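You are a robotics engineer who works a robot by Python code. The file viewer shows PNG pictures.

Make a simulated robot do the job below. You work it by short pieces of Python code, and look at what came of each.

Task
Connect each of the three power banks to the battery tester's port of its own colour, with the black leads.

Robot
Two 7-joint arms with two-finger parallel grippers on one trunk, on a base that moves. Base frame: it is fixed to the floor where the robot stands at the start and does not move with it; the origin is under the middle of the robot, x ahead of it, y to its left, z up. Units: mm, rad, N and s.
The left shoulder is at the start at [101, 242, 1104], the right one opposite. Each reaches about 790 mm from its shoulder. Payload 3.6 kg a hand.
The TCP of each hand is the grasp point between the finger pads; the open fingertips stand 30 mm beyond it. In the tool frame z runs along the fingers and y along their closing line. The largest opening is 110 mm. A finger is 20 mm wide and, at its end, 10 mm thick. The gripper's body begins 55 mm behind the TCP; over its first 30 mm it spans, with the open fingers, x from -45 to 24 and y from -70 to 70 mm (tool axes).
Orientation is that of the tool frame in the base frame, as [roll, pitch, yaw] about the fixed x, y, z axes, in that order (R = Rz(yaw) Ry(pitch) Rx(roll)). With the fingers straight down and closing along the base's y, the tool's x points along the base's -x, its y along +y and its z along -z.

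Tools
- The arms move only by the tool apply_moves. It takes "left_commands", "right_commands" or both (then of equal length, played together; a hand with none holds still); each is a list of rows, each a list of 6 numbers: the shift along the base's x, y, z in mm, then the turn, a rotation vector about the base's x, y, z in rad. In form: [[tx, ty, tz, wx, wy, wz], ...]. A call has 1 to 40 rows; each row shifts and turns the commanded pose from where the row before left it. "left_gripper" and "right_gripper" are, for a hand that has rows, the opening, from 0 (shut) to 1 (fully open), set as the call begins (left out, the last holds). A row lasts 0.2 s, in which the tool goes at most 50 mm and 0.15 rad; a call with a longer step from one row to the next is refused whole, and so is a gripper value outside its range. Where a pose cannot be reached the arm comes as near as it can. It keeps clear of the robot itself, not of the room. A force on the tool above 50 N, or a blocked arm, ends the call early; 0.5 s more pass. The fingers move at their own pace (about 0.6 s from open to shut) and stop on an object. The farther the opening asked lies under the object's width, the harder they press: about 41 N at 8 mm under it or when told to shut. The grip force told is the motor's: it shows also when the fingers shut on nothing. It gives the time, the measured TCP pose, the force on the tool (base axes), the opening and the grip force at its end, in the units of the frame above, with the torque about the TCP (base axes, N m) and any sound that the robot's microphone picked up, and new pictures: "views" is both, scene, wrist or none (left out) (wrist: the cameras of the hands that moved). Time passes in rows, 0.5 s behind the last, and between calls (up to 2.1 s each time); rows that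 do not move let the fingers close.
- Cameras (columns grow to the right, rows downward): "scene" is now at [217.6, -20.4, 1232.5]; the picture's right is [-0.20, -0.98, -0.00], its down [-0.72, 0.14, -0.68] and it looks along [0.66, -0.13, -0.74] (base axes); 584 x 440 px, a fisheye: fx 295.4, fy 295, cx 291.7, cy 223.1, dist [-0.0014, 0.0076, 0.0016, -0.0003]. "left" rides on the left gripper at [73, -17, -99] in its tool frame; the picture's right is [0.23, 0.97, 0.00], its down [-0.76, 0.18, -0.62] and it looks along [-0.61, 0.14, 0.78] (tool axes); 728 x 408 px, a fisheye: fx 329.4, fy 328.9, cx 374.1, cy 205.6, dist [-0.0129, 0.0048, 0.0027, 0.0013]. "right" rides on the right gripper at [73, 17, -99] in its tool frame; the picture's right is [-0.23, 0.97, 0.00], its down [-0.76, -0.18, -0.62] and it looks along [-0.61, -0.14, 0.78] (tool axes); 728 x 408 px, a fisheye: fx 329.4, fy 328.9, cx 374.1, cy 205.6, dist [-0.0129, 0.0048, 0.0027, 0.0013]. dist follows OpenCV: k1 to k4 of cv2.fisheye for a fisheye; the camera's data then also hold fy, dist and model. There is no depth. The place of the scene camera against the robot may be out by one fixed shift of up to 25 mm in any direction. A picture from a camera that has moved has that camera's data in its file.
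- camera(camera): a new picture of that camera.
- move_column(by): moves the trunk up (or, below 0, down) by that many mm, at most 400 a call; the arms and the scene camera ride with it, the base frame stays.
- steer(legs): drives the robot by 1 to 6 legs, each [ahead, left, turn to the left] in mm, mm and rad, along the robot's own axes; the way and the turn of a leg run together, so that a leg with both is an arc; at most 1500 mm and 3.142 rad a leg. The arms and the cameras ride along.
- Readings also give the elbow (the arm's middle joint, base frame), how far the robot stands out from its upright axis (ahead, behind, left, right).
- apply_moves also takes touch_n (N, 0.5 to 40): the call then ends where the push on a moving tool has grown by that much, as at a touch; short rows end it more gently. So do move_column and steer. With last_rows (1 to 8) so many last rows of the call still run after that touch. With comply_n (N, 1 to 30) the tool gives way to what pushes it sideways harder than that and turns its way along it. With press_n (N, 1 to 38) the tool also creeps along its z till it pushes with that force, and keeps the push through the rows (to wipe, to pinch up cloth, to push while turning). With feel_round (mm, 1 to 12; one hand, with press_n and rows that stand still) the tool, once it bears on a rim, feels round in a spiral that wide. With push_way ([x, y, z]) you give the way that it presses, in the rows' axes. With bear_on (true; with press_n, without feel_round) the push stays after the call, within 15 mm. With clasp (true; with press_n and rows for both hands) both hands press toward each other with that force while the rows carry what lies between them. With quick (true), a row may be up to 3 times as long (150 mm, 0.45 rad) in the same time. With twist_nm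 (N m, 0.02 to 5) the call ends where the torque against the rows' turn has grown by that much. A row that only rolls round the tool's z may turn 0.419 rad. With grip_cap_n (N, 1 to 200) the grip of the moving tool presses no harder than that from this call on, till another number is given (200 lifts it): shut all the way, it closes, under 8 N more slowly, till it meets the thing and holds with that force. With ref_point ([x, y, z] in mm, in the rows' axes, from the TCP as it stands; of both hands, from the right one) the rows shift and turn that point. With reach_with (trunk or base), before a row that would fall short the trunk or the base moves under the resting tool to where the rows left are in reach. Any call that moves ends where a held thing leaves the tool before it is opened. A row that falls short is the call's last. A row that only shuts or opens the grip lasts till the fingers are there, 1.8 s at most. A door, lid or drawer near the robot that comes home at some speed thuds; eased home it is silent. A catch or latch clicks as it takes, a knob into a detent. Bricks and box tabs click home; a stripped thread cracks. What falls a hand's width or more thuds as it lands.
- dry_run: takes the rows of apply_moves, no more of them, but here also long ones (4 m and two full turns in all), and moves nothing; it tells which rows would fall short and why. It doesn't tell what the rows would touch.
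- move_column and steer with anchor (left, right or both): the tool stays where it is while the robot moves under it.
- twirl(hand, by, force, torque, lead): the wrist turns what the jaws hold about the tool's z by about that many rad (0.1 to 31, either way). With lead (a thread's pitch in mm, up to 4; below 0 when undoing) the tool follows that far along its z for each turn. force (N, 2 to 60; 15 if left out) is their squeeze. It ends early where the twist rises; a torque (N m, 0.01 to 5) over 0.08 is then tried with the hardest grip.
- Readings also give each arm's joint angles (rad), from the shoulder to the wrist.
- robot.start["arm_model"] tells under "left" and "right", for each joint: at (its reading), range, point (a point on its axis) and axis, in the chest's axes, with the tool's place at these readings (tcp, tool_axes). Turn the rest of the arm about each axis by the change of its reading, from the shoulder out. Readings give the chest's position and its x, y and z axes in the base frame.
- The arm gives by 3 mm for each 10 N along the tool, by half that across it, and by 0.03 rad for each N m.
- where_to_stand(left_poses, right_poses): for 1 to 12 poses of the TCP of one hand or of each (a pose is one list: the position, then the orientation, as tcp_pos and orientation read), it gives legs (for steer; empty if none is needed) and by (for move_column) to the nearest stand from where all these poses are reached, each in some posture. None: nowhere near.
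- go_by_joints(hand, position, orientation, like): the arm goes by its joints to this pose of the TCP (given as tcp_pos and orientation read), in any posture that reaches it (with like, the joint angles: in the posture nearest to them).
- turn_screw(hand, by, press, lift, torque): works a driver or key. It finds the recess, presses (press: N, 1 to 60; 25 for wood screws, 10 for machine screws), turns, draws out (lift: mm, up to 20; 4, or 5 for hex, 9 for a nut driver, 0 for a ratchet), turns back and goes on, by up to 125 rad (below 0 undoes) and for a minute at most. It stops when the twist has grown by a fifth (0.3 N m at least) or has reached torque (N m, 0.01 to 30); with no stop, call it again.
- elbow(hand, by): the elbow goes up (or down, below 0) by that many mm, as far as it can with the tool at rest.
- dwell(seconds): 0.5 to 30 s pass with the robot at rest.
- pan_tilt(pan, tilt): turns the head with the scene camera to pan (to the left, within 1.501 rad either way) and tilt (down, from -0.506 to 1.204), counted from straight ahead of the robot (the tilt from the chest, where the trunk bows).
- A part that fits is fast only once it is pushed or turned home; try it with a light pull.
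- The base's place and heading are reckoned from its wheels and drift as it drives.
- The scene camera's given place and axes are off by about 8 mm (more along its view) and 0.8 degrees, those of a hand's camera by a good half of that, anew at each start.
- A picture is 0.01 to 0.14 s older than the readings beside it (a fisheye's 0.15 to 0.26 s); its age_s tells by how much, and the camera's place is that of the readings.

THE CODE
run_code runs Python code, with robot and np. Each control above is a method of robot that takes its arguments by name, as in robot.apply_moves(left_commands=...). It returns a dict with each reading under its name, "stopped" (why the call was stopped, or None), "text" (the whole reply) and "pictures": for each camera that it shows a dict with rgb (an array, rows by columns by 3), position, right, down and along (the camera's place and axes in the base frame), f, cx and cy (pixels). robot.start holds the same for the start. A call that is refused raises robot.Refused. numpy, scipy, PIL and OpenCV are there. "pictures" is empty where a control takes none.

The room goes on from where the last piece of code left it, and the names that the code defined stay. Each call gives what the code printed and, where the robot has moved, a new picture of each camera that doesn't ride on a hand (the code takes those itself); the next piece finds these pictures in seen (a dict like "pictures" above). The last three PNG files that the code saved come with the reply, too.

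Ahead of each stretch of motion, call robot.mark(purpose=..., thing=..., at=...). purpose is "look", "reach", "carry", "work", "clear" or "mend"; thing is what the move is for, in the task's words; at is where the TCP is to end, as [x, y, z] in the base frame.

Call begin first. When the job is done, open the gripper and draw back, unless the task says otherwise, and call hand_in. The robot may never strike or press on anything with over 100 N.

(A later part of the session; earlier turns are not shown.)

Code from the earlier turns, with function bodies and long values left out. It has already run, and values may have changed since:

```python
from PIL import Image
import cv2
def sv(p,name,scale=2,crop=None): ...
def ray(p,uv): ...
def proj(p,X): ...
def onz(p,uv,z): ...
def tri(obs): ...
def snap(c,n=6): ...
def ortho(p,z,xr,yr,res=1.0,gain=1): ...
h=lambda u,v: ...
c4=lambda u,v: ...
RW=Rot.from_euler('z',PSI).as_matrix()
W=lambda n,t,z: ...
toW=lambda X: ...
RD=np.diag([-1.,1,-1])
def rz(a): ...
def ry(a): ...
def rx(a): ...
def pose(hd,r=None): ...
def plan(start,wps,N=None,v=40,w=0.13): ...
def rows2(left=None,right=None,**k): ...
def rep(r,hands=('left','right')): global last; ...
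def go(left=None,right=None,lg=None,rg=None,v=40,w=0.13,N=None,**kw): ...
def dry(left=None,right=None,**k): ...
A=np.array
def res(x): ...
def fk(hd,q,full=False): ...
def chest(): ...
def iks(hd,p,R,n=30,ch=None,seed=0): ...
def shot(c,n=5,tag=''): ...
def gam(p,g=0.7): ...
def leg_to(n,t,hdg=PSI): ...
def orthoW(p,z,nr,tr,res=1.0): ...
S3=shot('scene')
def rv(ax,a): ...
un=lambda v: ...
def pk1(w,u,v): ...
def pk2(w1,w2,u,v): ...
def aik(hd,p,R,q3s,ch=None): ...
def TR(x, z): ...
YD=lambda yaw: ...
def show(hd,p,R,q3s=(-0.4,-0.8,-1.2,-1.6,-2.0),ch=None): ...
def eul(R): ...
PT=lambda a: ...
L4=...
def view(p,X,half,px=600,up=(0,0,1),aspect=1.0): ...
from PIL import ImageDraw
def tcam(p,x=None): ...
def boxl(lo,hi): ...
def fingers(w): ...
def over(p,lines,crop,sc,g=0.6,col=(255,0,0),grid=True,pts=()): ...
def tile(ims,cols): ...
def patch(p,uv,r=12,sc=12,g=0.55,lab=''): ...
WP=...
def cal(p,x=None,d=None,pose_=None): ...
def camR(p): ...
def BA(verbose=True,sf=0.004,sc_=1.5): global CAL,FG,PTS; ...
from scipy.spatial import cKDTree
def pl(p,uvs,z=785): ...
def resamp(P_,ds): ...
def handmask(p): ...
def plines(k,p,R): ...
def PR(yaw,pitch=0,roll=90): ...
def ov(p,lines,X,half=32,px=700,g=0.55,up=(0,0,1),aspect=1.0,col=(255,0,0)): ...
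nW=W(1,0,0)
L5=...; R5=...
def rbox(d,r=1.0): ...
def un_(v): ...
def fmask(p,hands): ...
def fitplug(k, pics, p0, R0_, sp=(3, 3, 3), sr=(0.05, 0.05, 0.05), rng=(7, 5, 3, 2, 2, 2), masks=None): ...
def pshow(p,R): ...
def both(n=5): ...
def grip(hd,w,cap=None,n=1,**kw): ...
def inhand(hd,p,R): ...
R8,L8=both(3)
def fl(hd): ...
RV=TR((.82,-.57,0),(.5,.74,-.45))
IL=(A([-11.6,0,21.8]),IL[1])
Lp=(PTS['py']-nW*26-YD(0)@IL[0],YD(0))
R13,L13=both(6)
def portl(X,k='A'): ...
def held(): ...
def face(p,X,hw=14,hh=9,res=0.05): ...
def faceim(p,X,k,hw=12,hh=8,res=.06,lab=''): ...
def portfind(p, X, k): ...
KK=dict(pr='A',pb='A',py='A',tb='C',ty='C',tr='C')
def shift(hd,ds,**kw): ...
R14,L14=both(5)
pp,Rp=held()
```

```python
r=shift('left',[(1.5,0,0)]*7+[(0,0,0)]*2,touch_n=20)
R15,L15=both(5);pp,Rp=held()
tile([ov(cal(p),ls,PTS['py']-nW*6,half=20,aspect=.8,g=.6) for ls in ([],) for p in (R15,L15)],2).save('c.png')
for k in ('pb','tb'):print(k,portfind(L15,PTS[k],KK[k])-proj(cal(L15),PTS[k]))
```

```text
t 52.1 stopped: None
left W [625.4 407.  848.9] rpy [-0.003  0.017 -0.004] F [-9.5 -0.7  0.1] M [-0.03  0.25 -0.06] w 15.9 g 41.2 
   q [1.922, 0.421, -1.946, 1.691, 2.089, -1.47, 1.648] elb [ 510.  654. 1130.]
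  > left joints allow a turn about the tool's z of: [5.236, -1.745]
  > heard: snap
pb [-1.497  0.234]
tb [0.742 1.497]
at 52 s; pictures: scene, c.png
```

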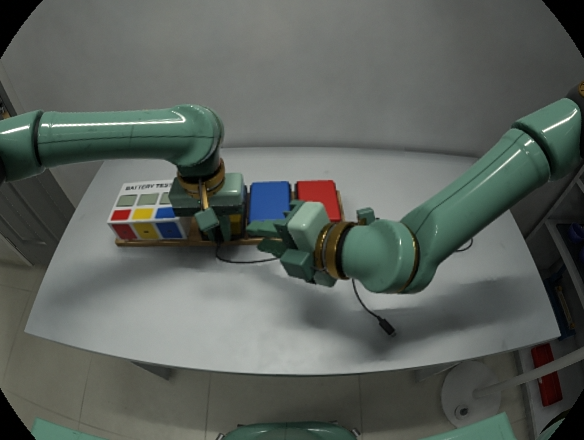

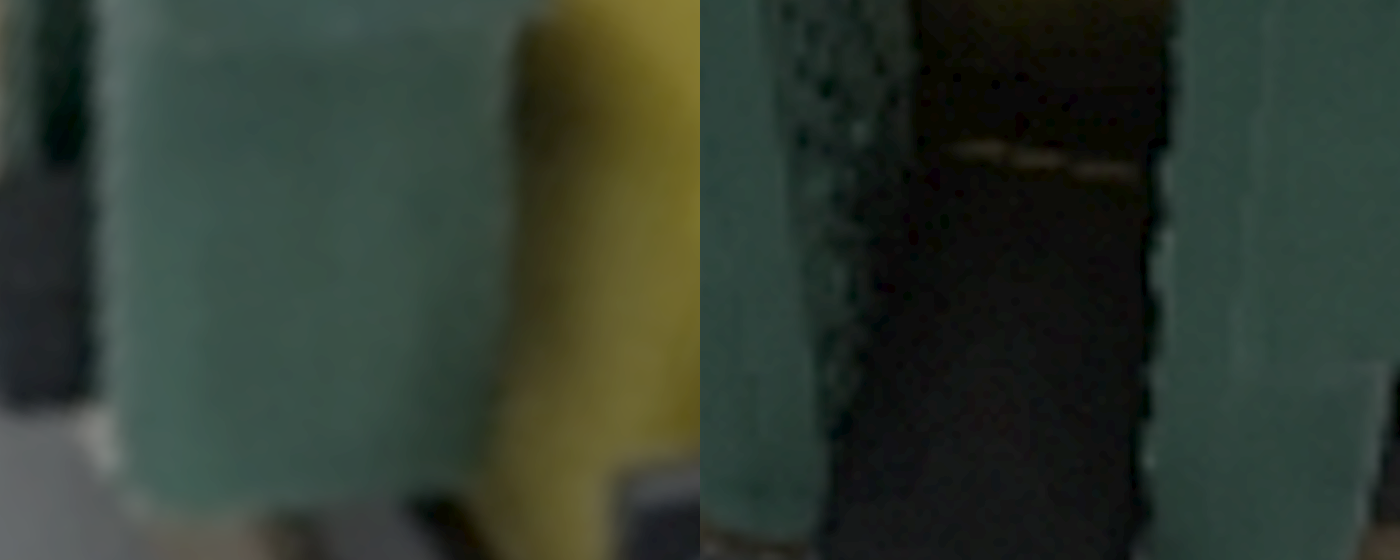

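```python
r=shift('left',[(.8,0,0)]*2+[(0,0,0)]*2,touch_n=12)
R16,L16=both(5)
tile([ov(cal(p),[],PTS['py']-nW*6,half=20,aspect=.8,g=.5) for p in (L15,L16)],2).save('c.png')
for k in ('pb','tb'):print(k,portfind(L16,PTS[k],KK[k])-proj(cal(L16),PTS[k]))
```

```text
t 53.1 stopped: None
left W [626.5 406.5 846.9] rpy [-0.004  0.011 -0.003] F [-9.2  1.1  0.5] M [-0.02  0.21  0.01] w 15.9 g 40.8 
   q [1.922, 0.417, -1.946, 1.686, 2.087, -1.47, 1.648] elb [ 508.  658. 1130.]
  > left joints allow a turn about the tool's z of: [5.236, -1.745]
pb [-0.76  -1.618]
tb [-1.203 -1.063]
at 53 s; pictures: scene, c.png
```

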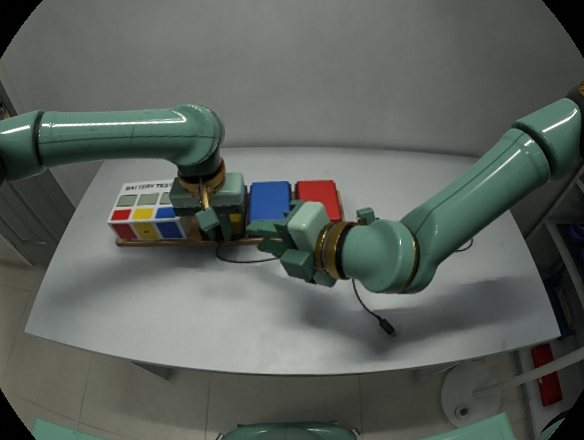

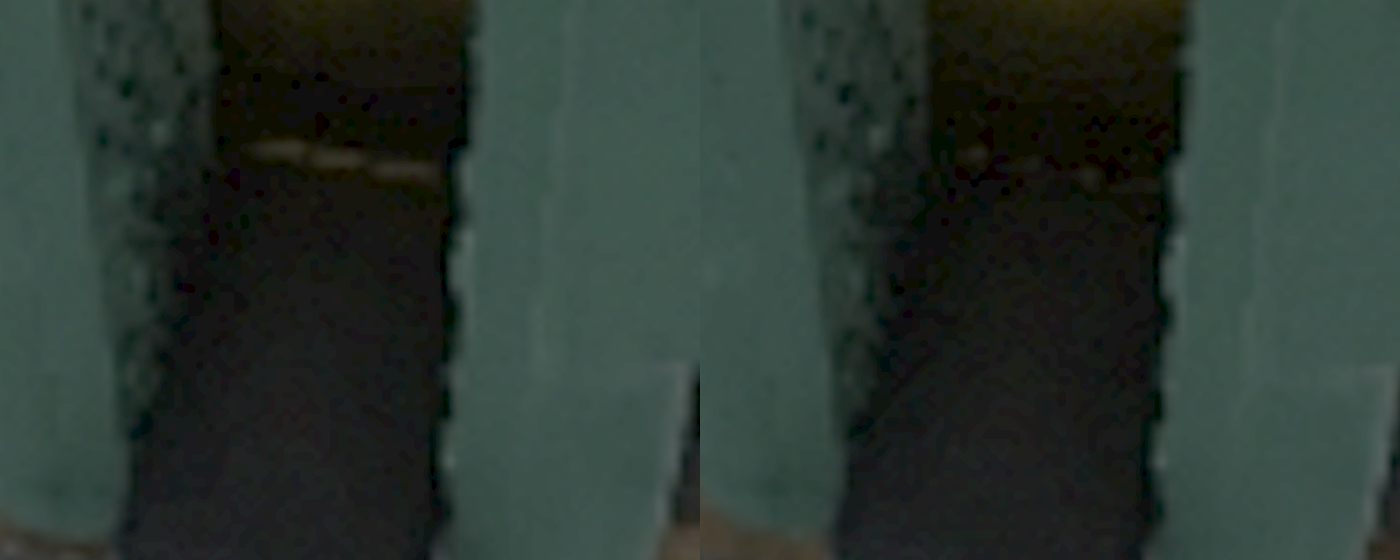

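```python
r=shift('left',[(.8,0,0)]*4+[(0,0,0)]*2,touch_n=12)
R17,L17=both(5)
tile([ov(cal(p),[],PTS['py']-nW*6,half=24,aspect=.8,g=.5) for p in (L16,L17,R13,R17)],2).save('c.png')
for k in ('pb','tb'):print(k,portfind(L17,PTS[k],KK[k])-proj(cal(L17),PTS[k]))
```

```text
t 54.5 stopped: None
left W [626.9 406.5 847. ] rpy [-0.005  0.022 -0.001] F [-15.7   0.6  -0.3] M [0.02 0.39 0.06] w 15.9 g 41.4 
   q [1.918, 0.415, -1.944, 1.676, 2.1, -1.475, 1.637] elb [ 512.  652. 1130.]
  > left joints allow a turn about the tool's z of: [4.887, -1.745]
pb [-0.619 -1.44 ]
tb [-0.766 -1.622]
at 55 s; pictures: scene, c.png
```

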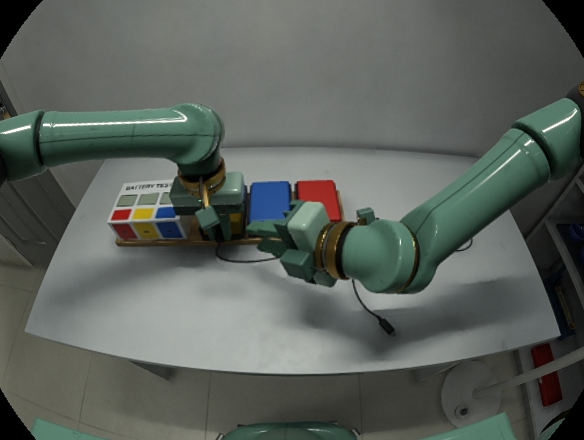

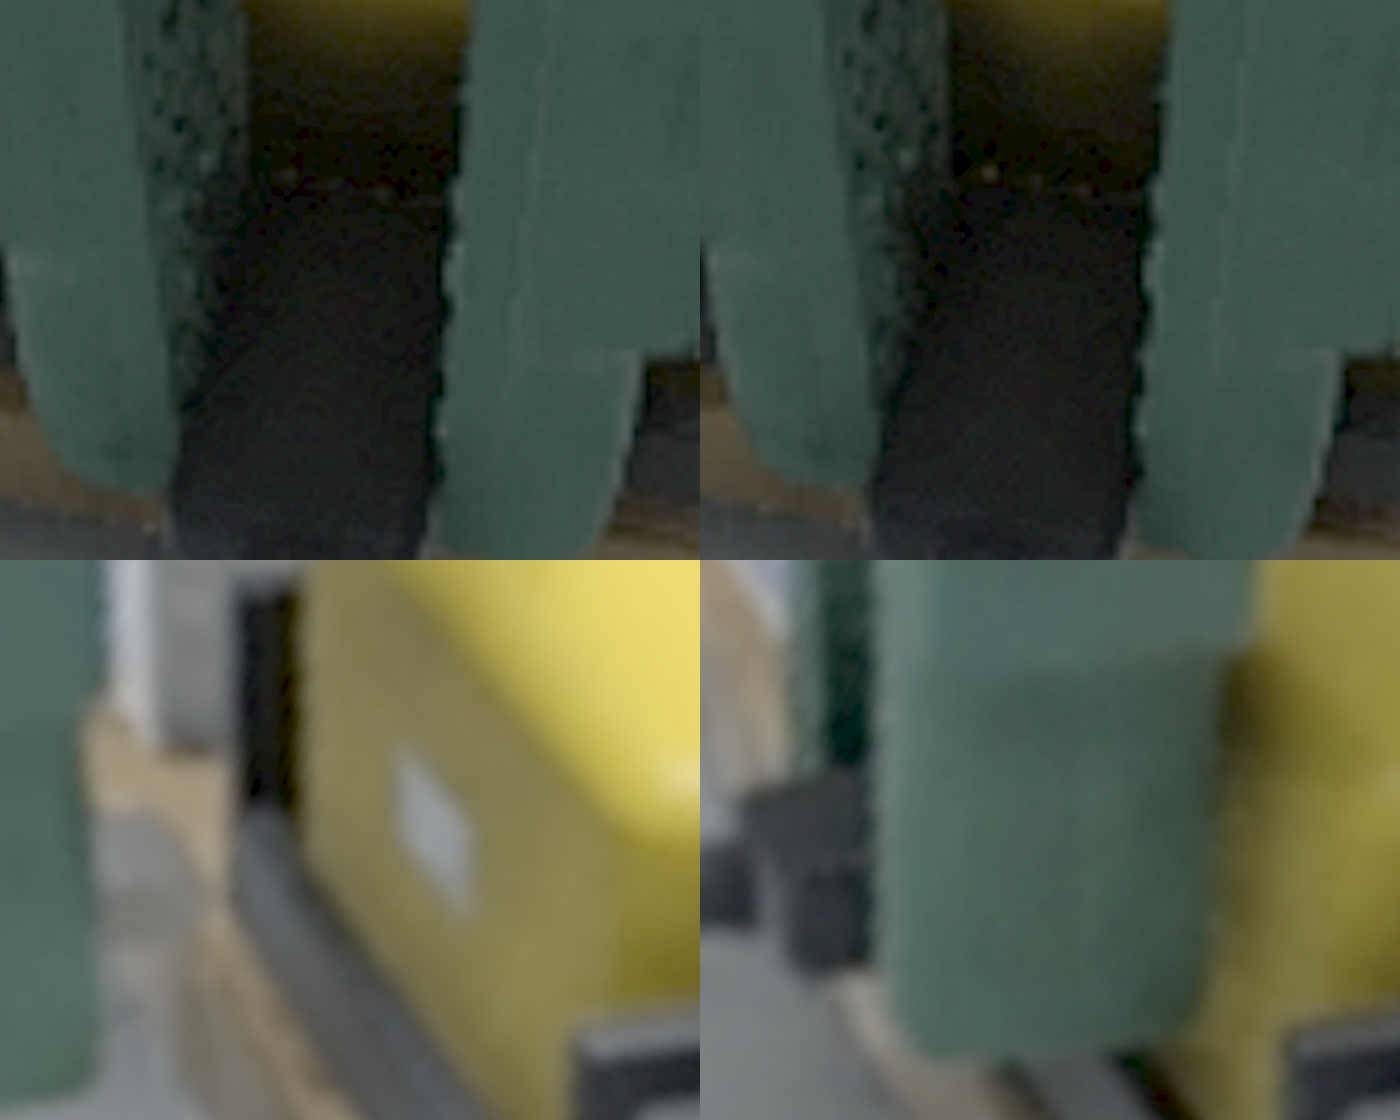

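```python
r=shift('left',[(-2.5,0,0),(-2.5,0,0),(-1.5,0,0),(-1.0,0,0)]+[(0,0,0)]*3)
R18,L18=both(5)
tile([ov(cal(p),[],PTS['py']-nW*6,half=24,aspect=.8,g=.5) for p in (L18,R18)],2).save('c.png')
```

```text
t 56.0 stopped: None
left W [626.6 406.5 846.8] rpy [-0.004  0.005  0.   ] F [-1.3 -0.5 -0.9] M [-0.01  0.09  0.06] w 15.9 g 41.1 
   q [1.923, 0.422, -1.946, 1.696, 2.077, -1.464, 1.656] elb [ 509.  657. 1132.]
  > left joints allow a turn about the tool's z of: [5.236, -1.745]
at 56 s; pictures: scene, c.png
```

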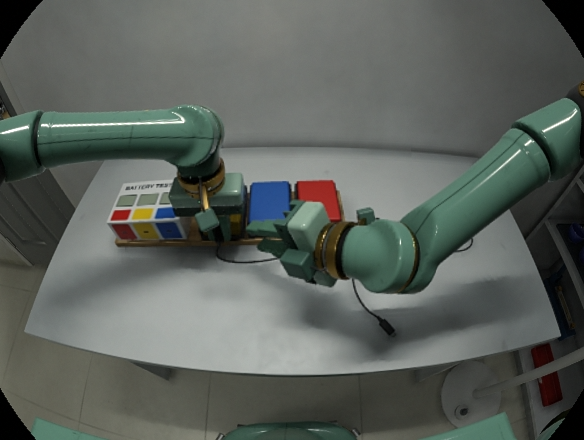

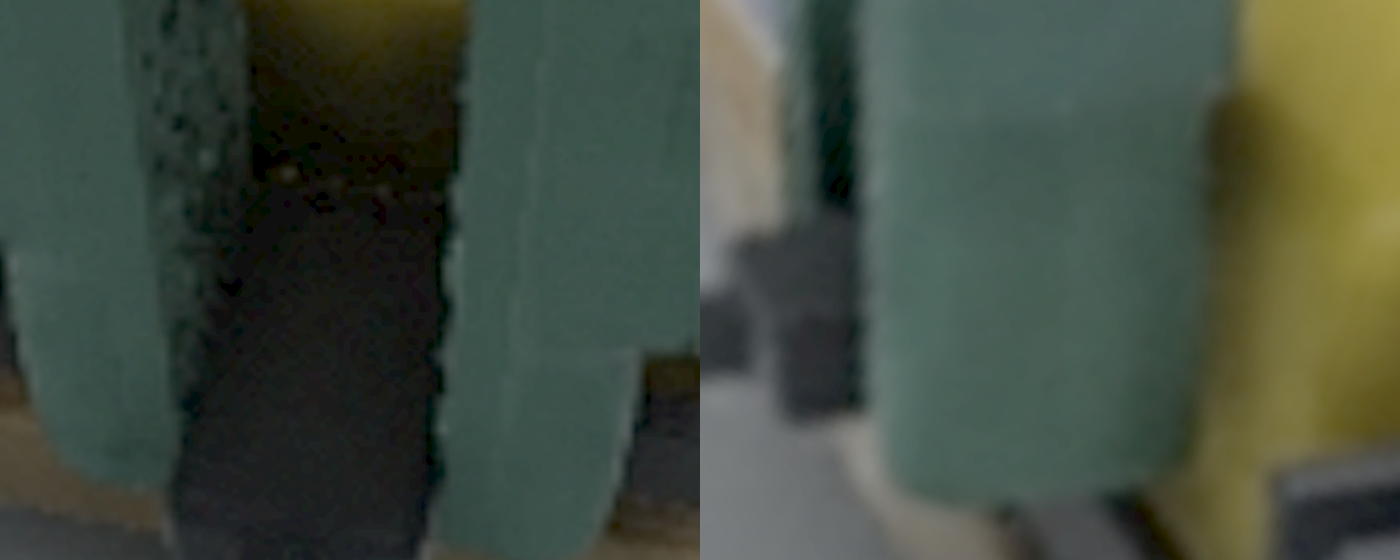

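```python
r=shift('left',[(-1.1,0,0)]*2+[(0,0,0)]*3)
R19,L19=both(5)
tile([ov(cal(p),[],PTS['py']-nW*6,half=24,aspect=.8,g=.5) for p in (L19,R19)],2).save('c.png')
S4=shot('scene');sv(gam(S4),'a.png',8,(330,280,430,360))
print(toW(onz(S3,(395.5,322),787)),toW(onz(S3,(419,322),789)),toW(onz(S4,(388,327),785)),toW(onz(S4,(394,335),785)))
```

```text
t 57.1 stopped: None
left W [625.1 406.  847.5] rpy [-0.003  0.003  0.   ] F [ 2.5  0.1 -0.6] M [-0.01 -0.03  0.01] w 15.9 g 40.5 
   q [1.925, 0.426, -1.948, 1.709, 2.068, -1.461, 1.665] elb [ 511.  655. 1132.]
  > left joints allow a turn about the tool's z of: [5.236, -1.745]
[466.718 133.86  787.   ] [460.552  93.888 789.   ] [460.235 146.524 785.   ] [445.566 139.016 785.   ]
at 57 s; pictures: scene, c.png, a.png
```

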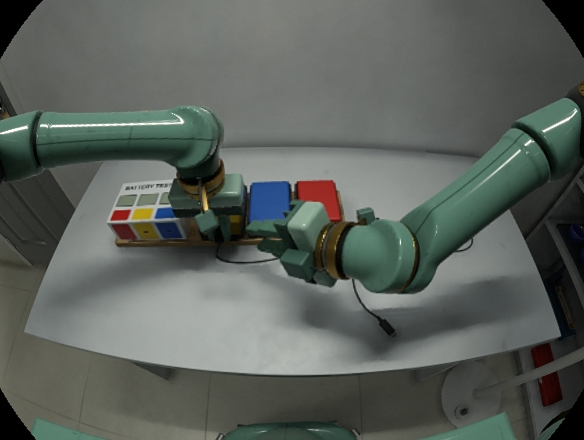

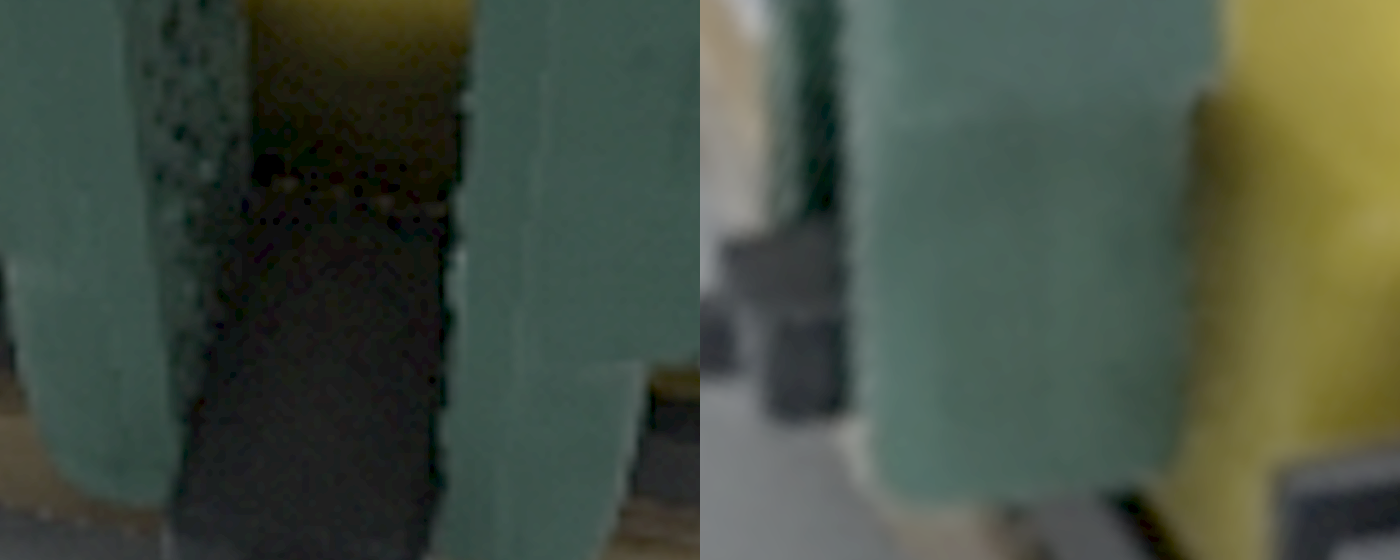

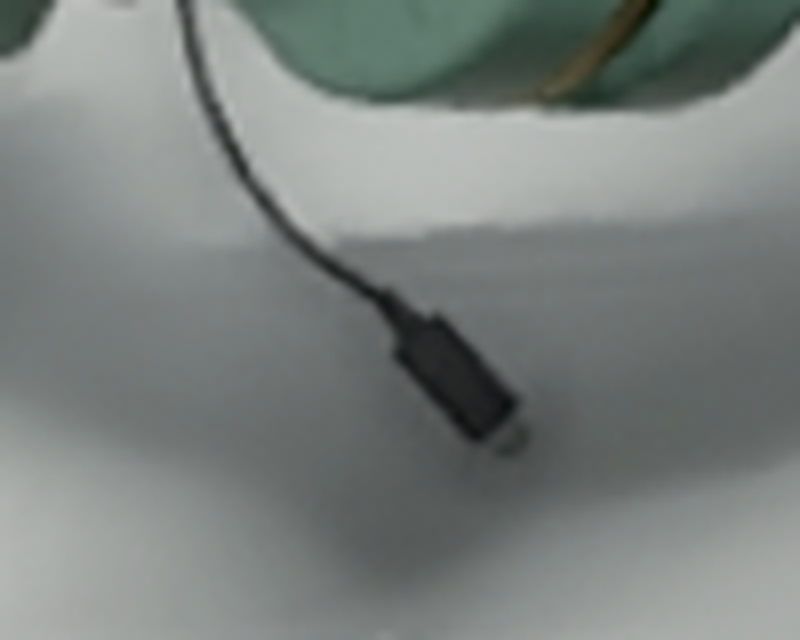

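```python
def release(hd='left',w=30):
    return rep(robot.apply_moves(**{hd+'_commands':[[*W(.6,0,0),0,0,0],[0]*6],hd+'_gripper':w/110}),[hd])
Lw=[(W(618,406,880),YD(0)),(W(570,400,915),YD(0))]
Rw=[(W(560,240,950),RW@rx(.6)@rz(np.radians(-180))@RD),(W(640,90,950),YD(np.radians(-110)))]
t=robot.dry_run(**rows2(Lw,Rw))['text'];print(t)
if 'every row' in t:
    robot.mark(purpose='clear',thing='USB-A plug in the yellow power bank',at=Lw[-1][0].tolist())
    release();r=go(Lw,Rw)
    R20,L20=both(5);S5=shot('scene');sv(gam(R20),'a.png',2);sv(gam(L20),'b.png',2);sv(gam(S5),'c.png',4,(200,140,520,360))
```

```text
every row is in reach
t 58.1 stopped: None
left W [624.2 407.  848.5] rpy [-0.003  0.003  0.   ] F [-0.6  0.4 -0.6] M [0.01 0.   0.03] w 29.3 g 0.1 
   q [1.927, 0.426, -1.948, 1.71, 2.07, -1.463, 1.665] elb [ 511.  657. 1130.]
  > left joints allow a turn about the tool's z of: [5.236, -1.745]
t 62.8 stopped: None
left W [569.4 400.1 915.4] rpy [ 0.005 -0.007 -0.002] F [-0.4 -0.4 -0.1] M [-0.01  0.01 -0.02] w 29.3 g 0.0 
   q [2.117, 0.461, -1.932, 1.955, 2.194, -1.513, 1.854] elb [ 498.  666. 1187.]
right W [640.2  91.8 950. ] rpy [-0.004  0.    -1.921] F [-1.   0.8  0. ] M [ 0.   -0.01  0.01] w 25.9 g 0.2 
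   q [2.353, 0.674, -2.22, 1.773, -1.606, 1.463, -0.749] elb [ 449. -108. 1226.]
  > left joints allow a turn about the tool's z of: [5.585, -1.745]
  > right joints allow a turn about the tool's z of: [3.665, -2.269]
at 63 s; pictures: scene, a.png, b.png, c.png
```

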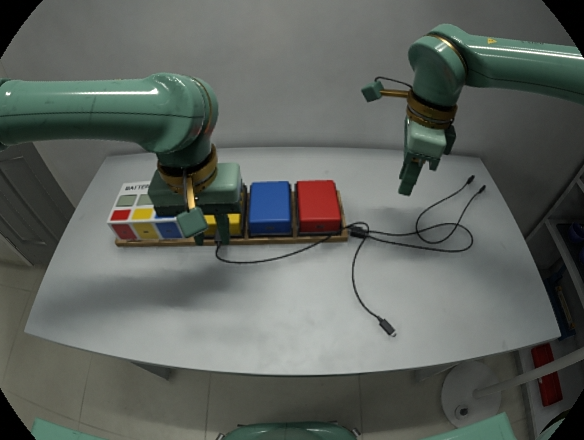

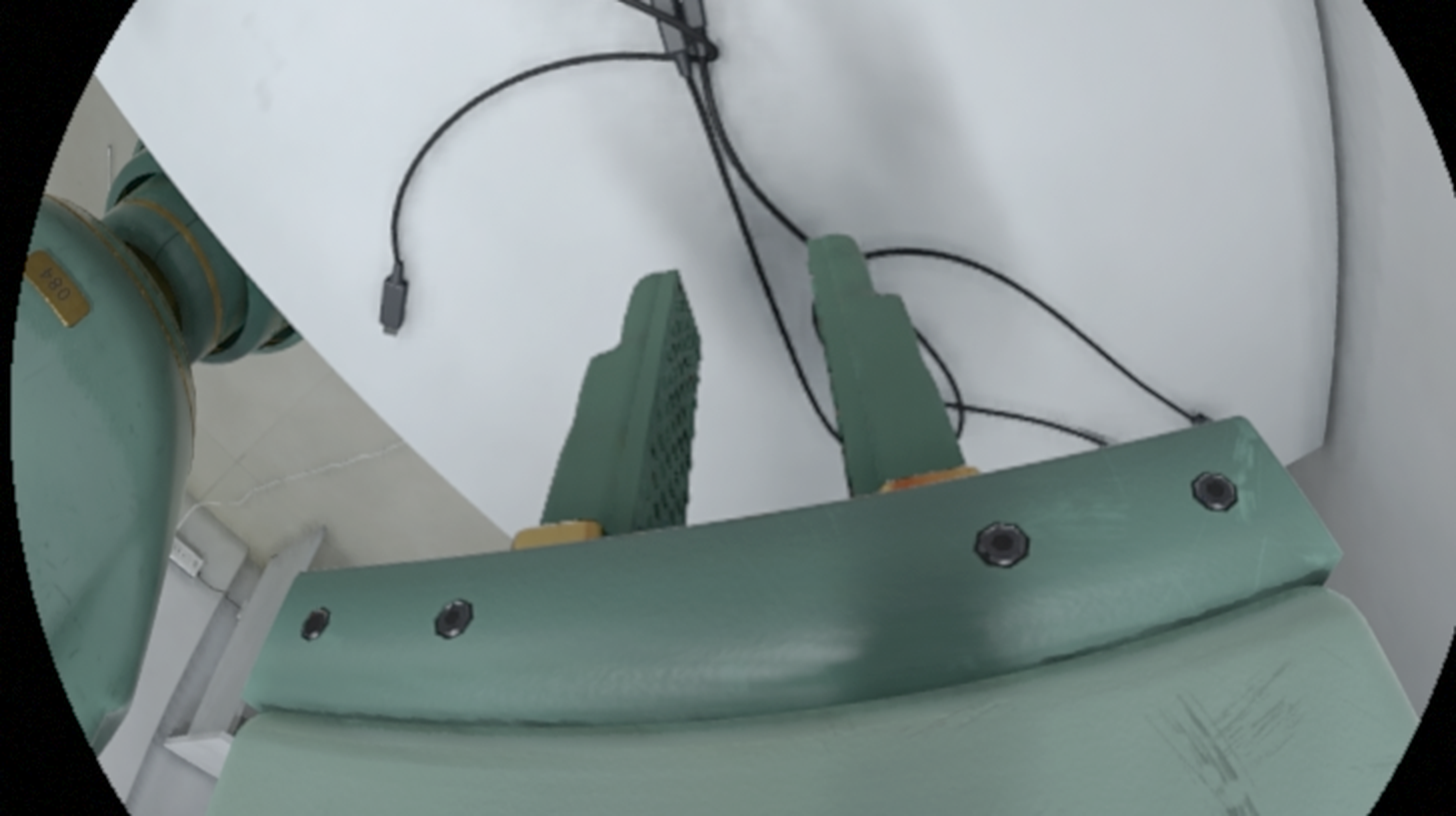

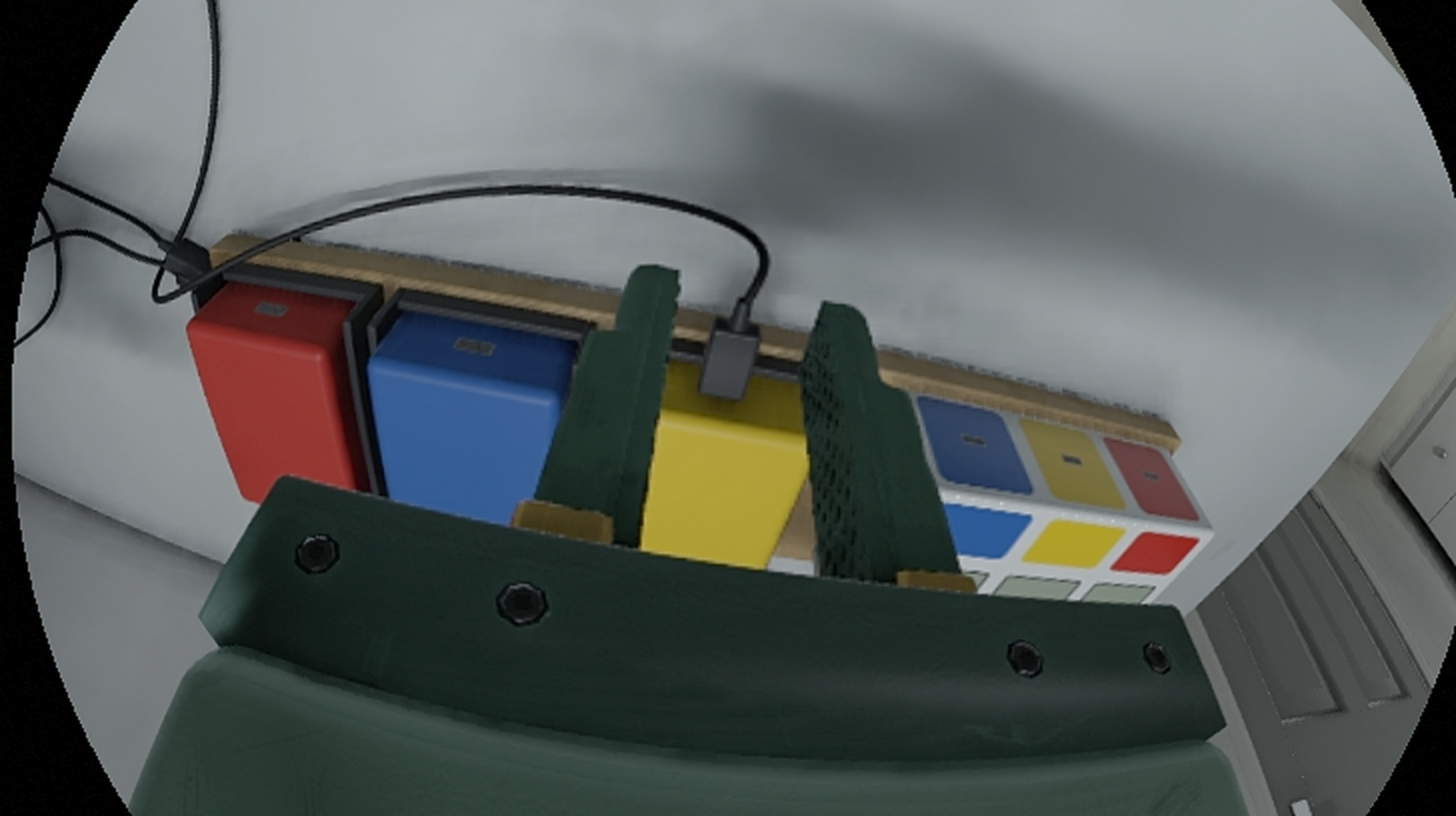

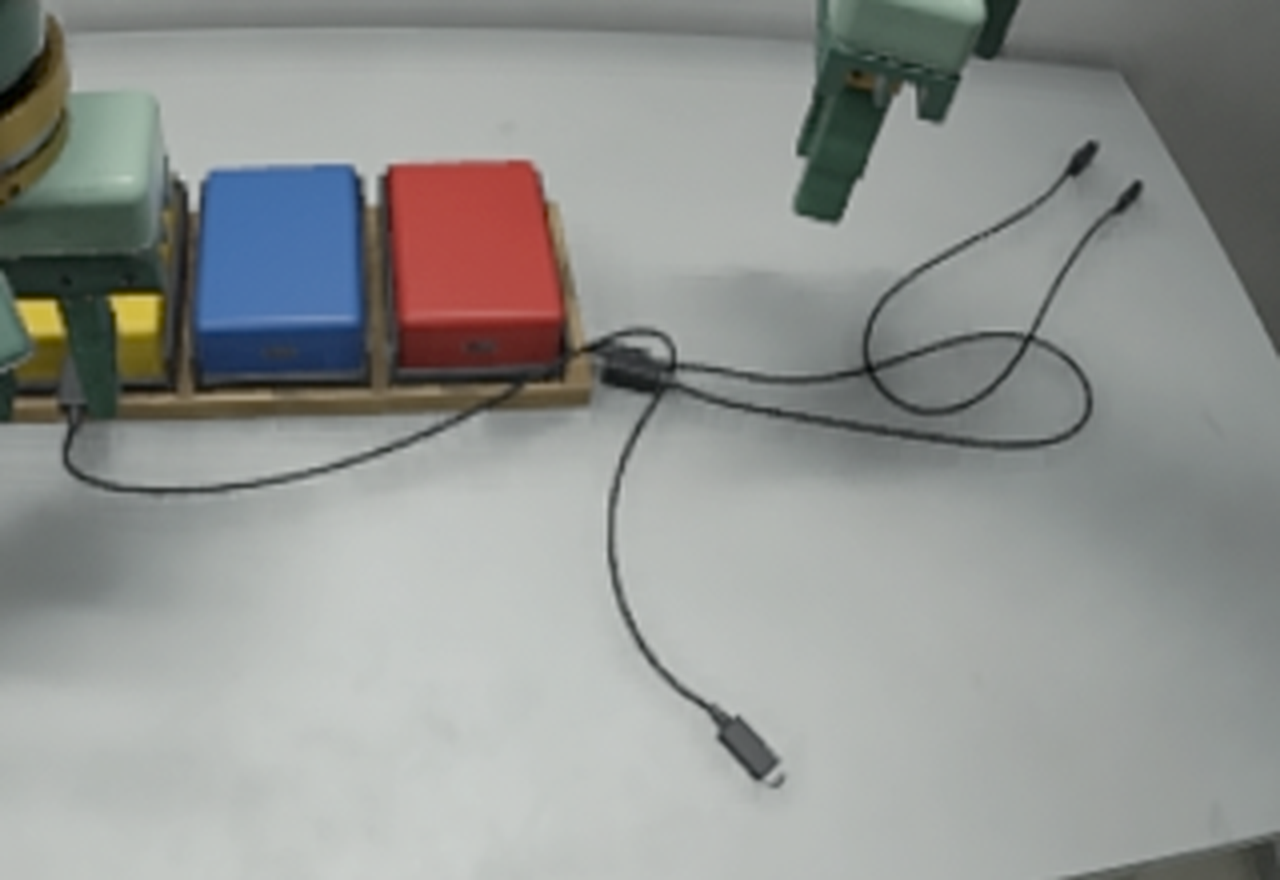

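```python
for uv in [(686,76),(700,110),(715,150),(745,230),(790,350),(703,60),(712,110),(730,155),(765,203),(805,237)]:print(uv,toW(onz(cal(R20),h(*uv),786)).round(1))
for k in KK:
    if k!='py':WP[k].append((L20,portfind(L20,PTS[k],KK[k])));print(k,WP[k][-1][1]-proj(cal(L20),PTS[k]))
Rw=[(W(634,100,862),YD(np.radians(-104)))]
robot.mark(purpose='reach',thing='second black lead, caught in the loop of the first',at=W(630,85,813).tolist())
r=go(None,Rw)
R21=shot('right',8);sv(gam(R21),'a.png',2)
tile([ov(cal(p),[],W(640,125,792),half=70,aspect=.8,g=.55,up=W(1,0,0) if p is R21 else (0,0,1)) for p in (R21,L20)],2).save('c.png')
```

```text
(686, 76) [633.7 126.6 786. ]
(700, 110) [630.1 112.  786. ]
(715, 150) [625.4  94.7 786. ]
(745, 230) [615.7  58.2 786. ]
(790, 350) [599.7  -4.6 786. ]
(703, 60) [642.8 128.2 786. ]
(712, 110) [634.  109.3 786. ]
(730, 155) [629.2  89.5 786. ]
(765, 203) [629.5  64.  786. ]
(805, 237) [635.4  41.5 786. ]
pr [-0.715 -1.396]
pb [-0.067 -1.353]
tb [ 1.391 -0.275]
ty [ 1.489 -0.134]
tr [1.241 0.206]
t 64.1 stopped: None
right W [634.4  98.8 863.2] rpy [ 0.005 -0.004 -1.816] F [0.3 0.6 1. ] M [-0.    0.06  0.01] w 25.9 g 0.1 
   q [2.171, 0.648, -2.246, 1.796, -1.719, 1.281, -0.682] elb [ 471. -100. 1184.]
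  > right joints allow a turn about the tool's z of: [4.189, -2.269]
at 64 s; pictures: scene, a.png, c.png
```

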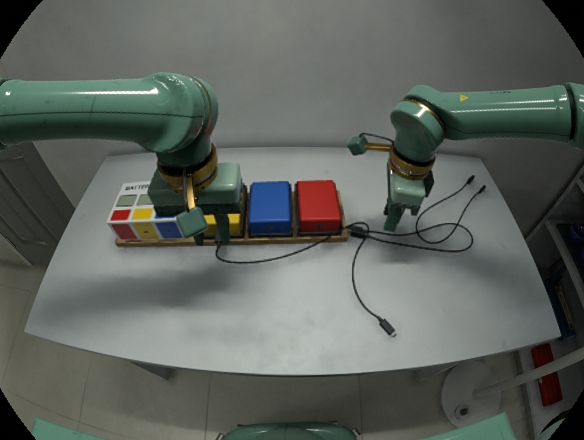

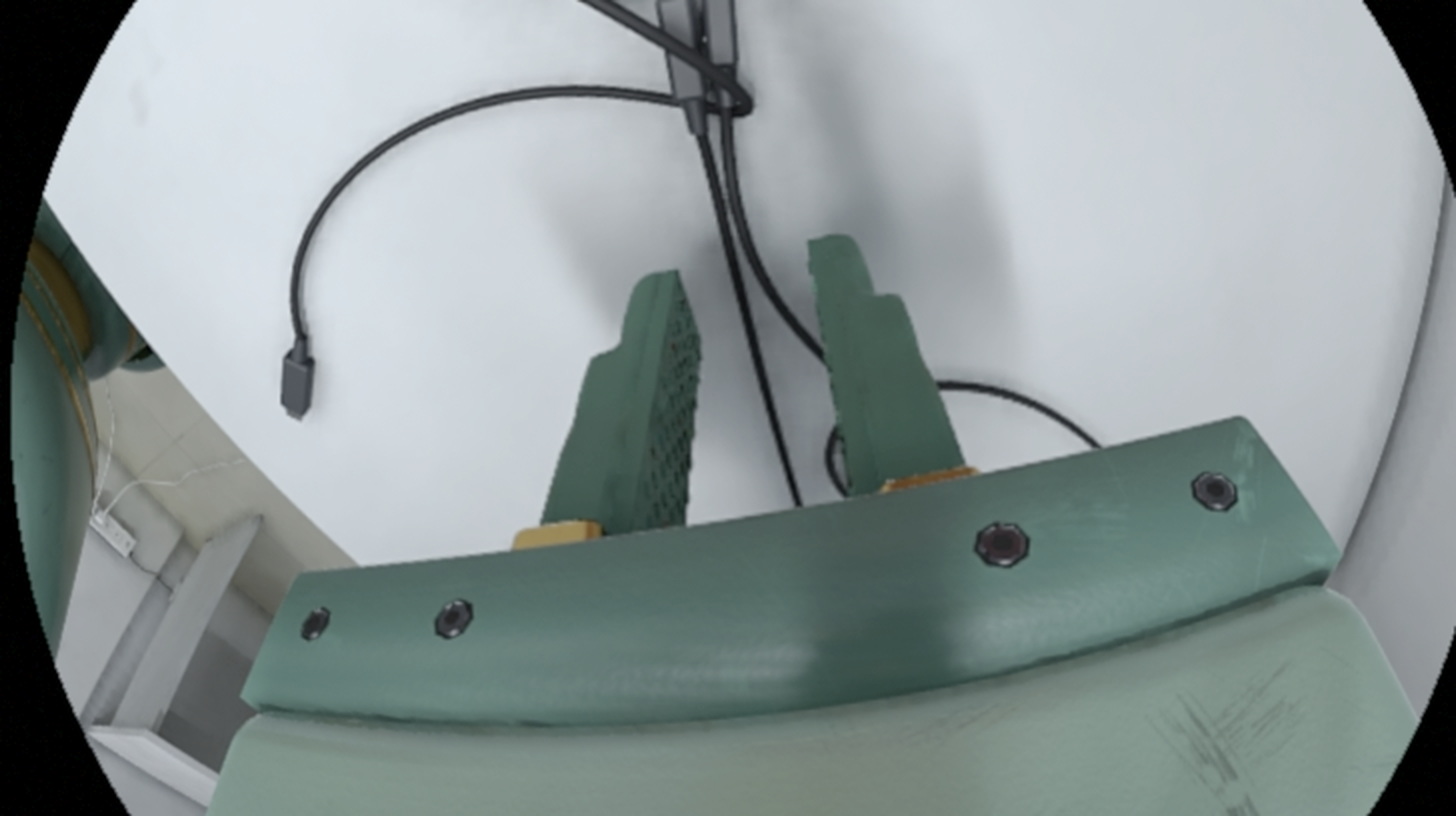

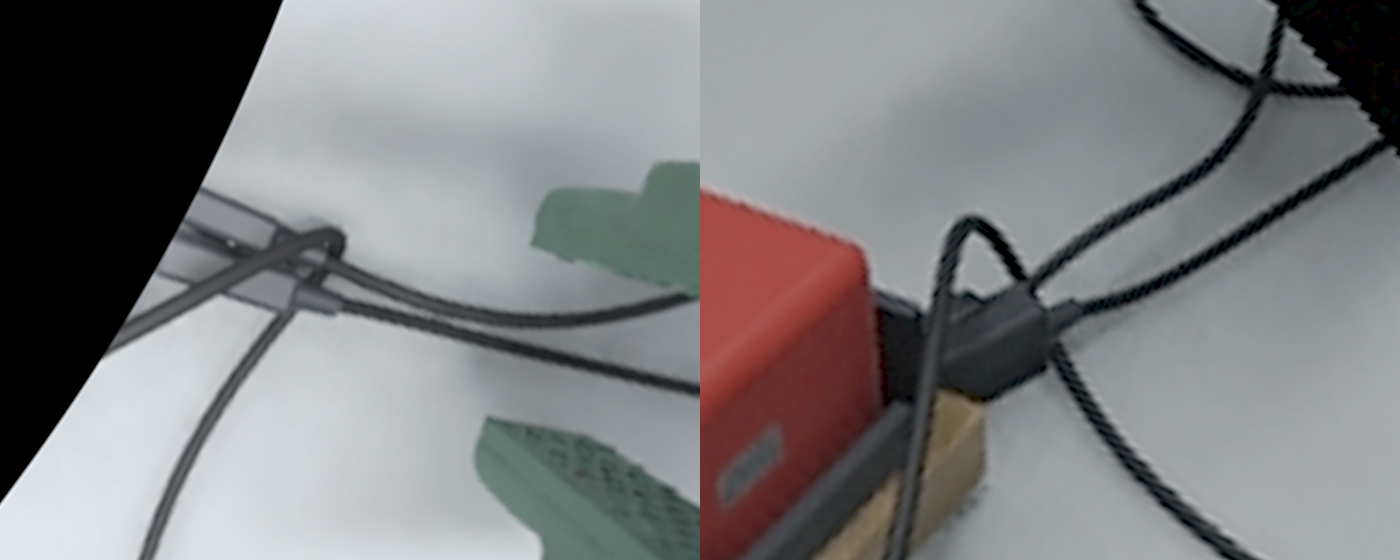

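```python
def unview(p,X,half,px,up,aspect,xy):
    X=A(X,float);d=un(X-p['position']);r_=un(np.cross(d,up));dn=np.cross(d,r_);s=2*half/(px-1)
    return proj(p,X+(xy[0]-(px-1)/2)*s*r_+(xy[1]-(int(px*aspect)-1)/2)*s*dn)
def curve3(p,uvs,q,uq):
    cq=resamp(uq,.1)[0];T=cKDTree(cq);o=[]
    for uv in uvs:
        Xs=A([onz(p,uv,z) for z in np.arange(775,850,.2)]);o.append(toW(Xs[T.query(proj(q,Xs))[0].argmin()]))
    return A(o)
X=W(640,125,792);ur=lambda xy:unview(cal(R21),X,70,700,W(1,0,0),.8,xy);ul=lambda xy:unview(cal(L20),X,70,700,(0,0,1),.8,(xy[0]-700,xy[1]))
print(curve3(cal(R21),[ur(q) for q in [(345,305),(400,318),(450,331),(500,344),(600,367)]],cal(L20),[ul(q) for q in [(1080,311),(1130,298),(1180,271),(1250,226),(1330,177),(1385,145)]]).round(1))
print(curve3(cal(R21),[ur(q) for q in [(350,275),(400,296),(450,312),(500,320),(550,321),(620,313)]],cal(L20),[ul(q) for q in [(1030,288),(1060,258),(1100,228),(1150,200),(1210,165),(1250,115),(1270,70)]]).round(1))
print(toW(tri([(cal(R21),ur((325,240))),(cal(L20),ul((972,222)))])[0]))
Rc3=PR(-152,0,0);pc3=onz(cal(R21),h(297,383),784)+Rc3[:,0]*13.5
pc3,Rc3=fitplug('C',[cal(R21),cal(R20)],pc3,Rc3,sp=(3,3,.5),sr=(.1,.03,.15));pshow(pc3,Rc3)
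```

```text
[[633.8 124.6 785.8]
 [629.8 111.6 781.8]
 [626.2  99.8 780.6]
 [622.8  88.1 780.8]
 [616.2  63.3 780.8]]
[[641.1 125.2 793.4]
 [637.2 116.  797.4]
 [633.8 106.  798.4]
 [631.5  94.8 797. ]
 [630.3  82.6 794.4]
 [630.7  64.5 790.6]]
[650.671 133.875 808.166]
fit C n 81 med 0.21 bias 0.2 dx [-0.438  0.878  0.02  -0.013 -0.001  0.081]
  plug W [441.4 121.9 784. ] yaw,pitch,roll [-147.4   -0.1   -0.7]
at 64 s; pictures: none, as the robot has not moved
```

```python
r=go(None,[(W(631.5,110,840),YD(np.radians(-108))),(W(631.5,110,811.3),YD(np.radians(-108)))],v=12,touch_n=3)
r=grip('right',0,cap=25,n=5)
R22,L22=both(6)
tile([ov(cal(p),[],W(640,135,792),half=55,aspect=.8,g=.55,up=W(1,0,0) if p is R22 else (0,0,1)) for p in (R22,L22)],2).save('c.png')
```

```text
t 66.8 stopped: None
right W [631.4 108.9 811.3] rpy [-0.002  0.    -1.884] F [-0.2  0.9 -0.6] M [-0.02  0.    0.  ] w 25.9 g 0.1 
   q [2.04, 0.609, -2.248, 1.761, -1.78, 1.189, -0.531] elb [ 481.  -88. 1150.]
  > right joints allow a turn about the tool's z of: [3.665, -2.443]
t 68.8 stopped: None
right W [631.7 108.8 811.5] rpy [-0.005  0.001 -1.883] F [ 0.3 -1.   0.4] M [-0.02  0.    0.02] w 3.1 g 25.3 
   q [2.039, 0.607, -2.246, 1.756, -1.775, 1.192, -0.536] elb [ 481.  -88. 1150.]
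  > right joints allow a turn about the tool's z of: [3.665, -2.443]
at 71 s; pictures: scene, c.png
```

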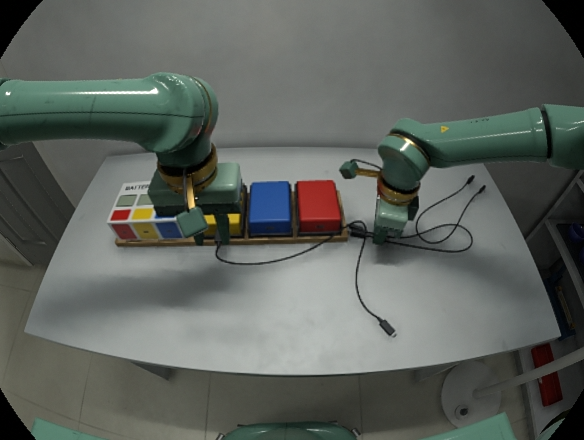

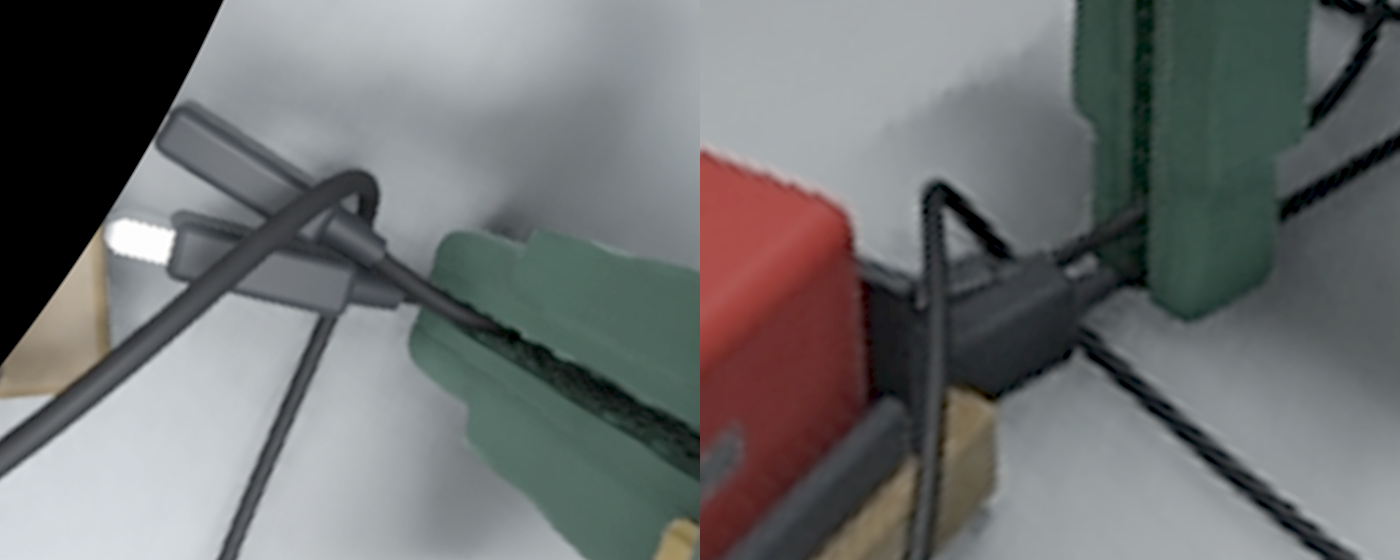

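```python
robot.mark(purpose='work',thing='second black lead out of the loop',at=W(615,45,828).tolist())
Ry_=YD(np.radians(-108))
r=go(None,[(W(631,106,822),Ry_),(W(626,85,826),Ry_),(W(615,45,828),Ry_)],v=12)
R23,L23=both(6)
tile([ov(cal(p),[],W(625,85,800),half=75,aspect=.8,g=.55,up=W(1,0,0) if p is R23 else (0,0,1)) for p in (R23,L23)],2).save('c.png')
S6=shot('scene');sv(gam(S6),'a.png',4,(200,140,520,360))
```

```text
t 72.8 stopped: None
right W [615.   45.5 825.5] rpy [ 0.004  0.001 -1.88 ] F [ 0.1  1.2 -0.5] M [ 0.   -0.01  0.03] w 3.1 g 25.1 
   q [2.044, 0.852, -2.185, 1.862, -1.902, 1.312, -0.668] elb [ 438. -148. 1142.]
  > right joints allow a turn about the tool's z of: [3.84, -2.269]
at 73 s; pictures: scene, c.png, a.png
```

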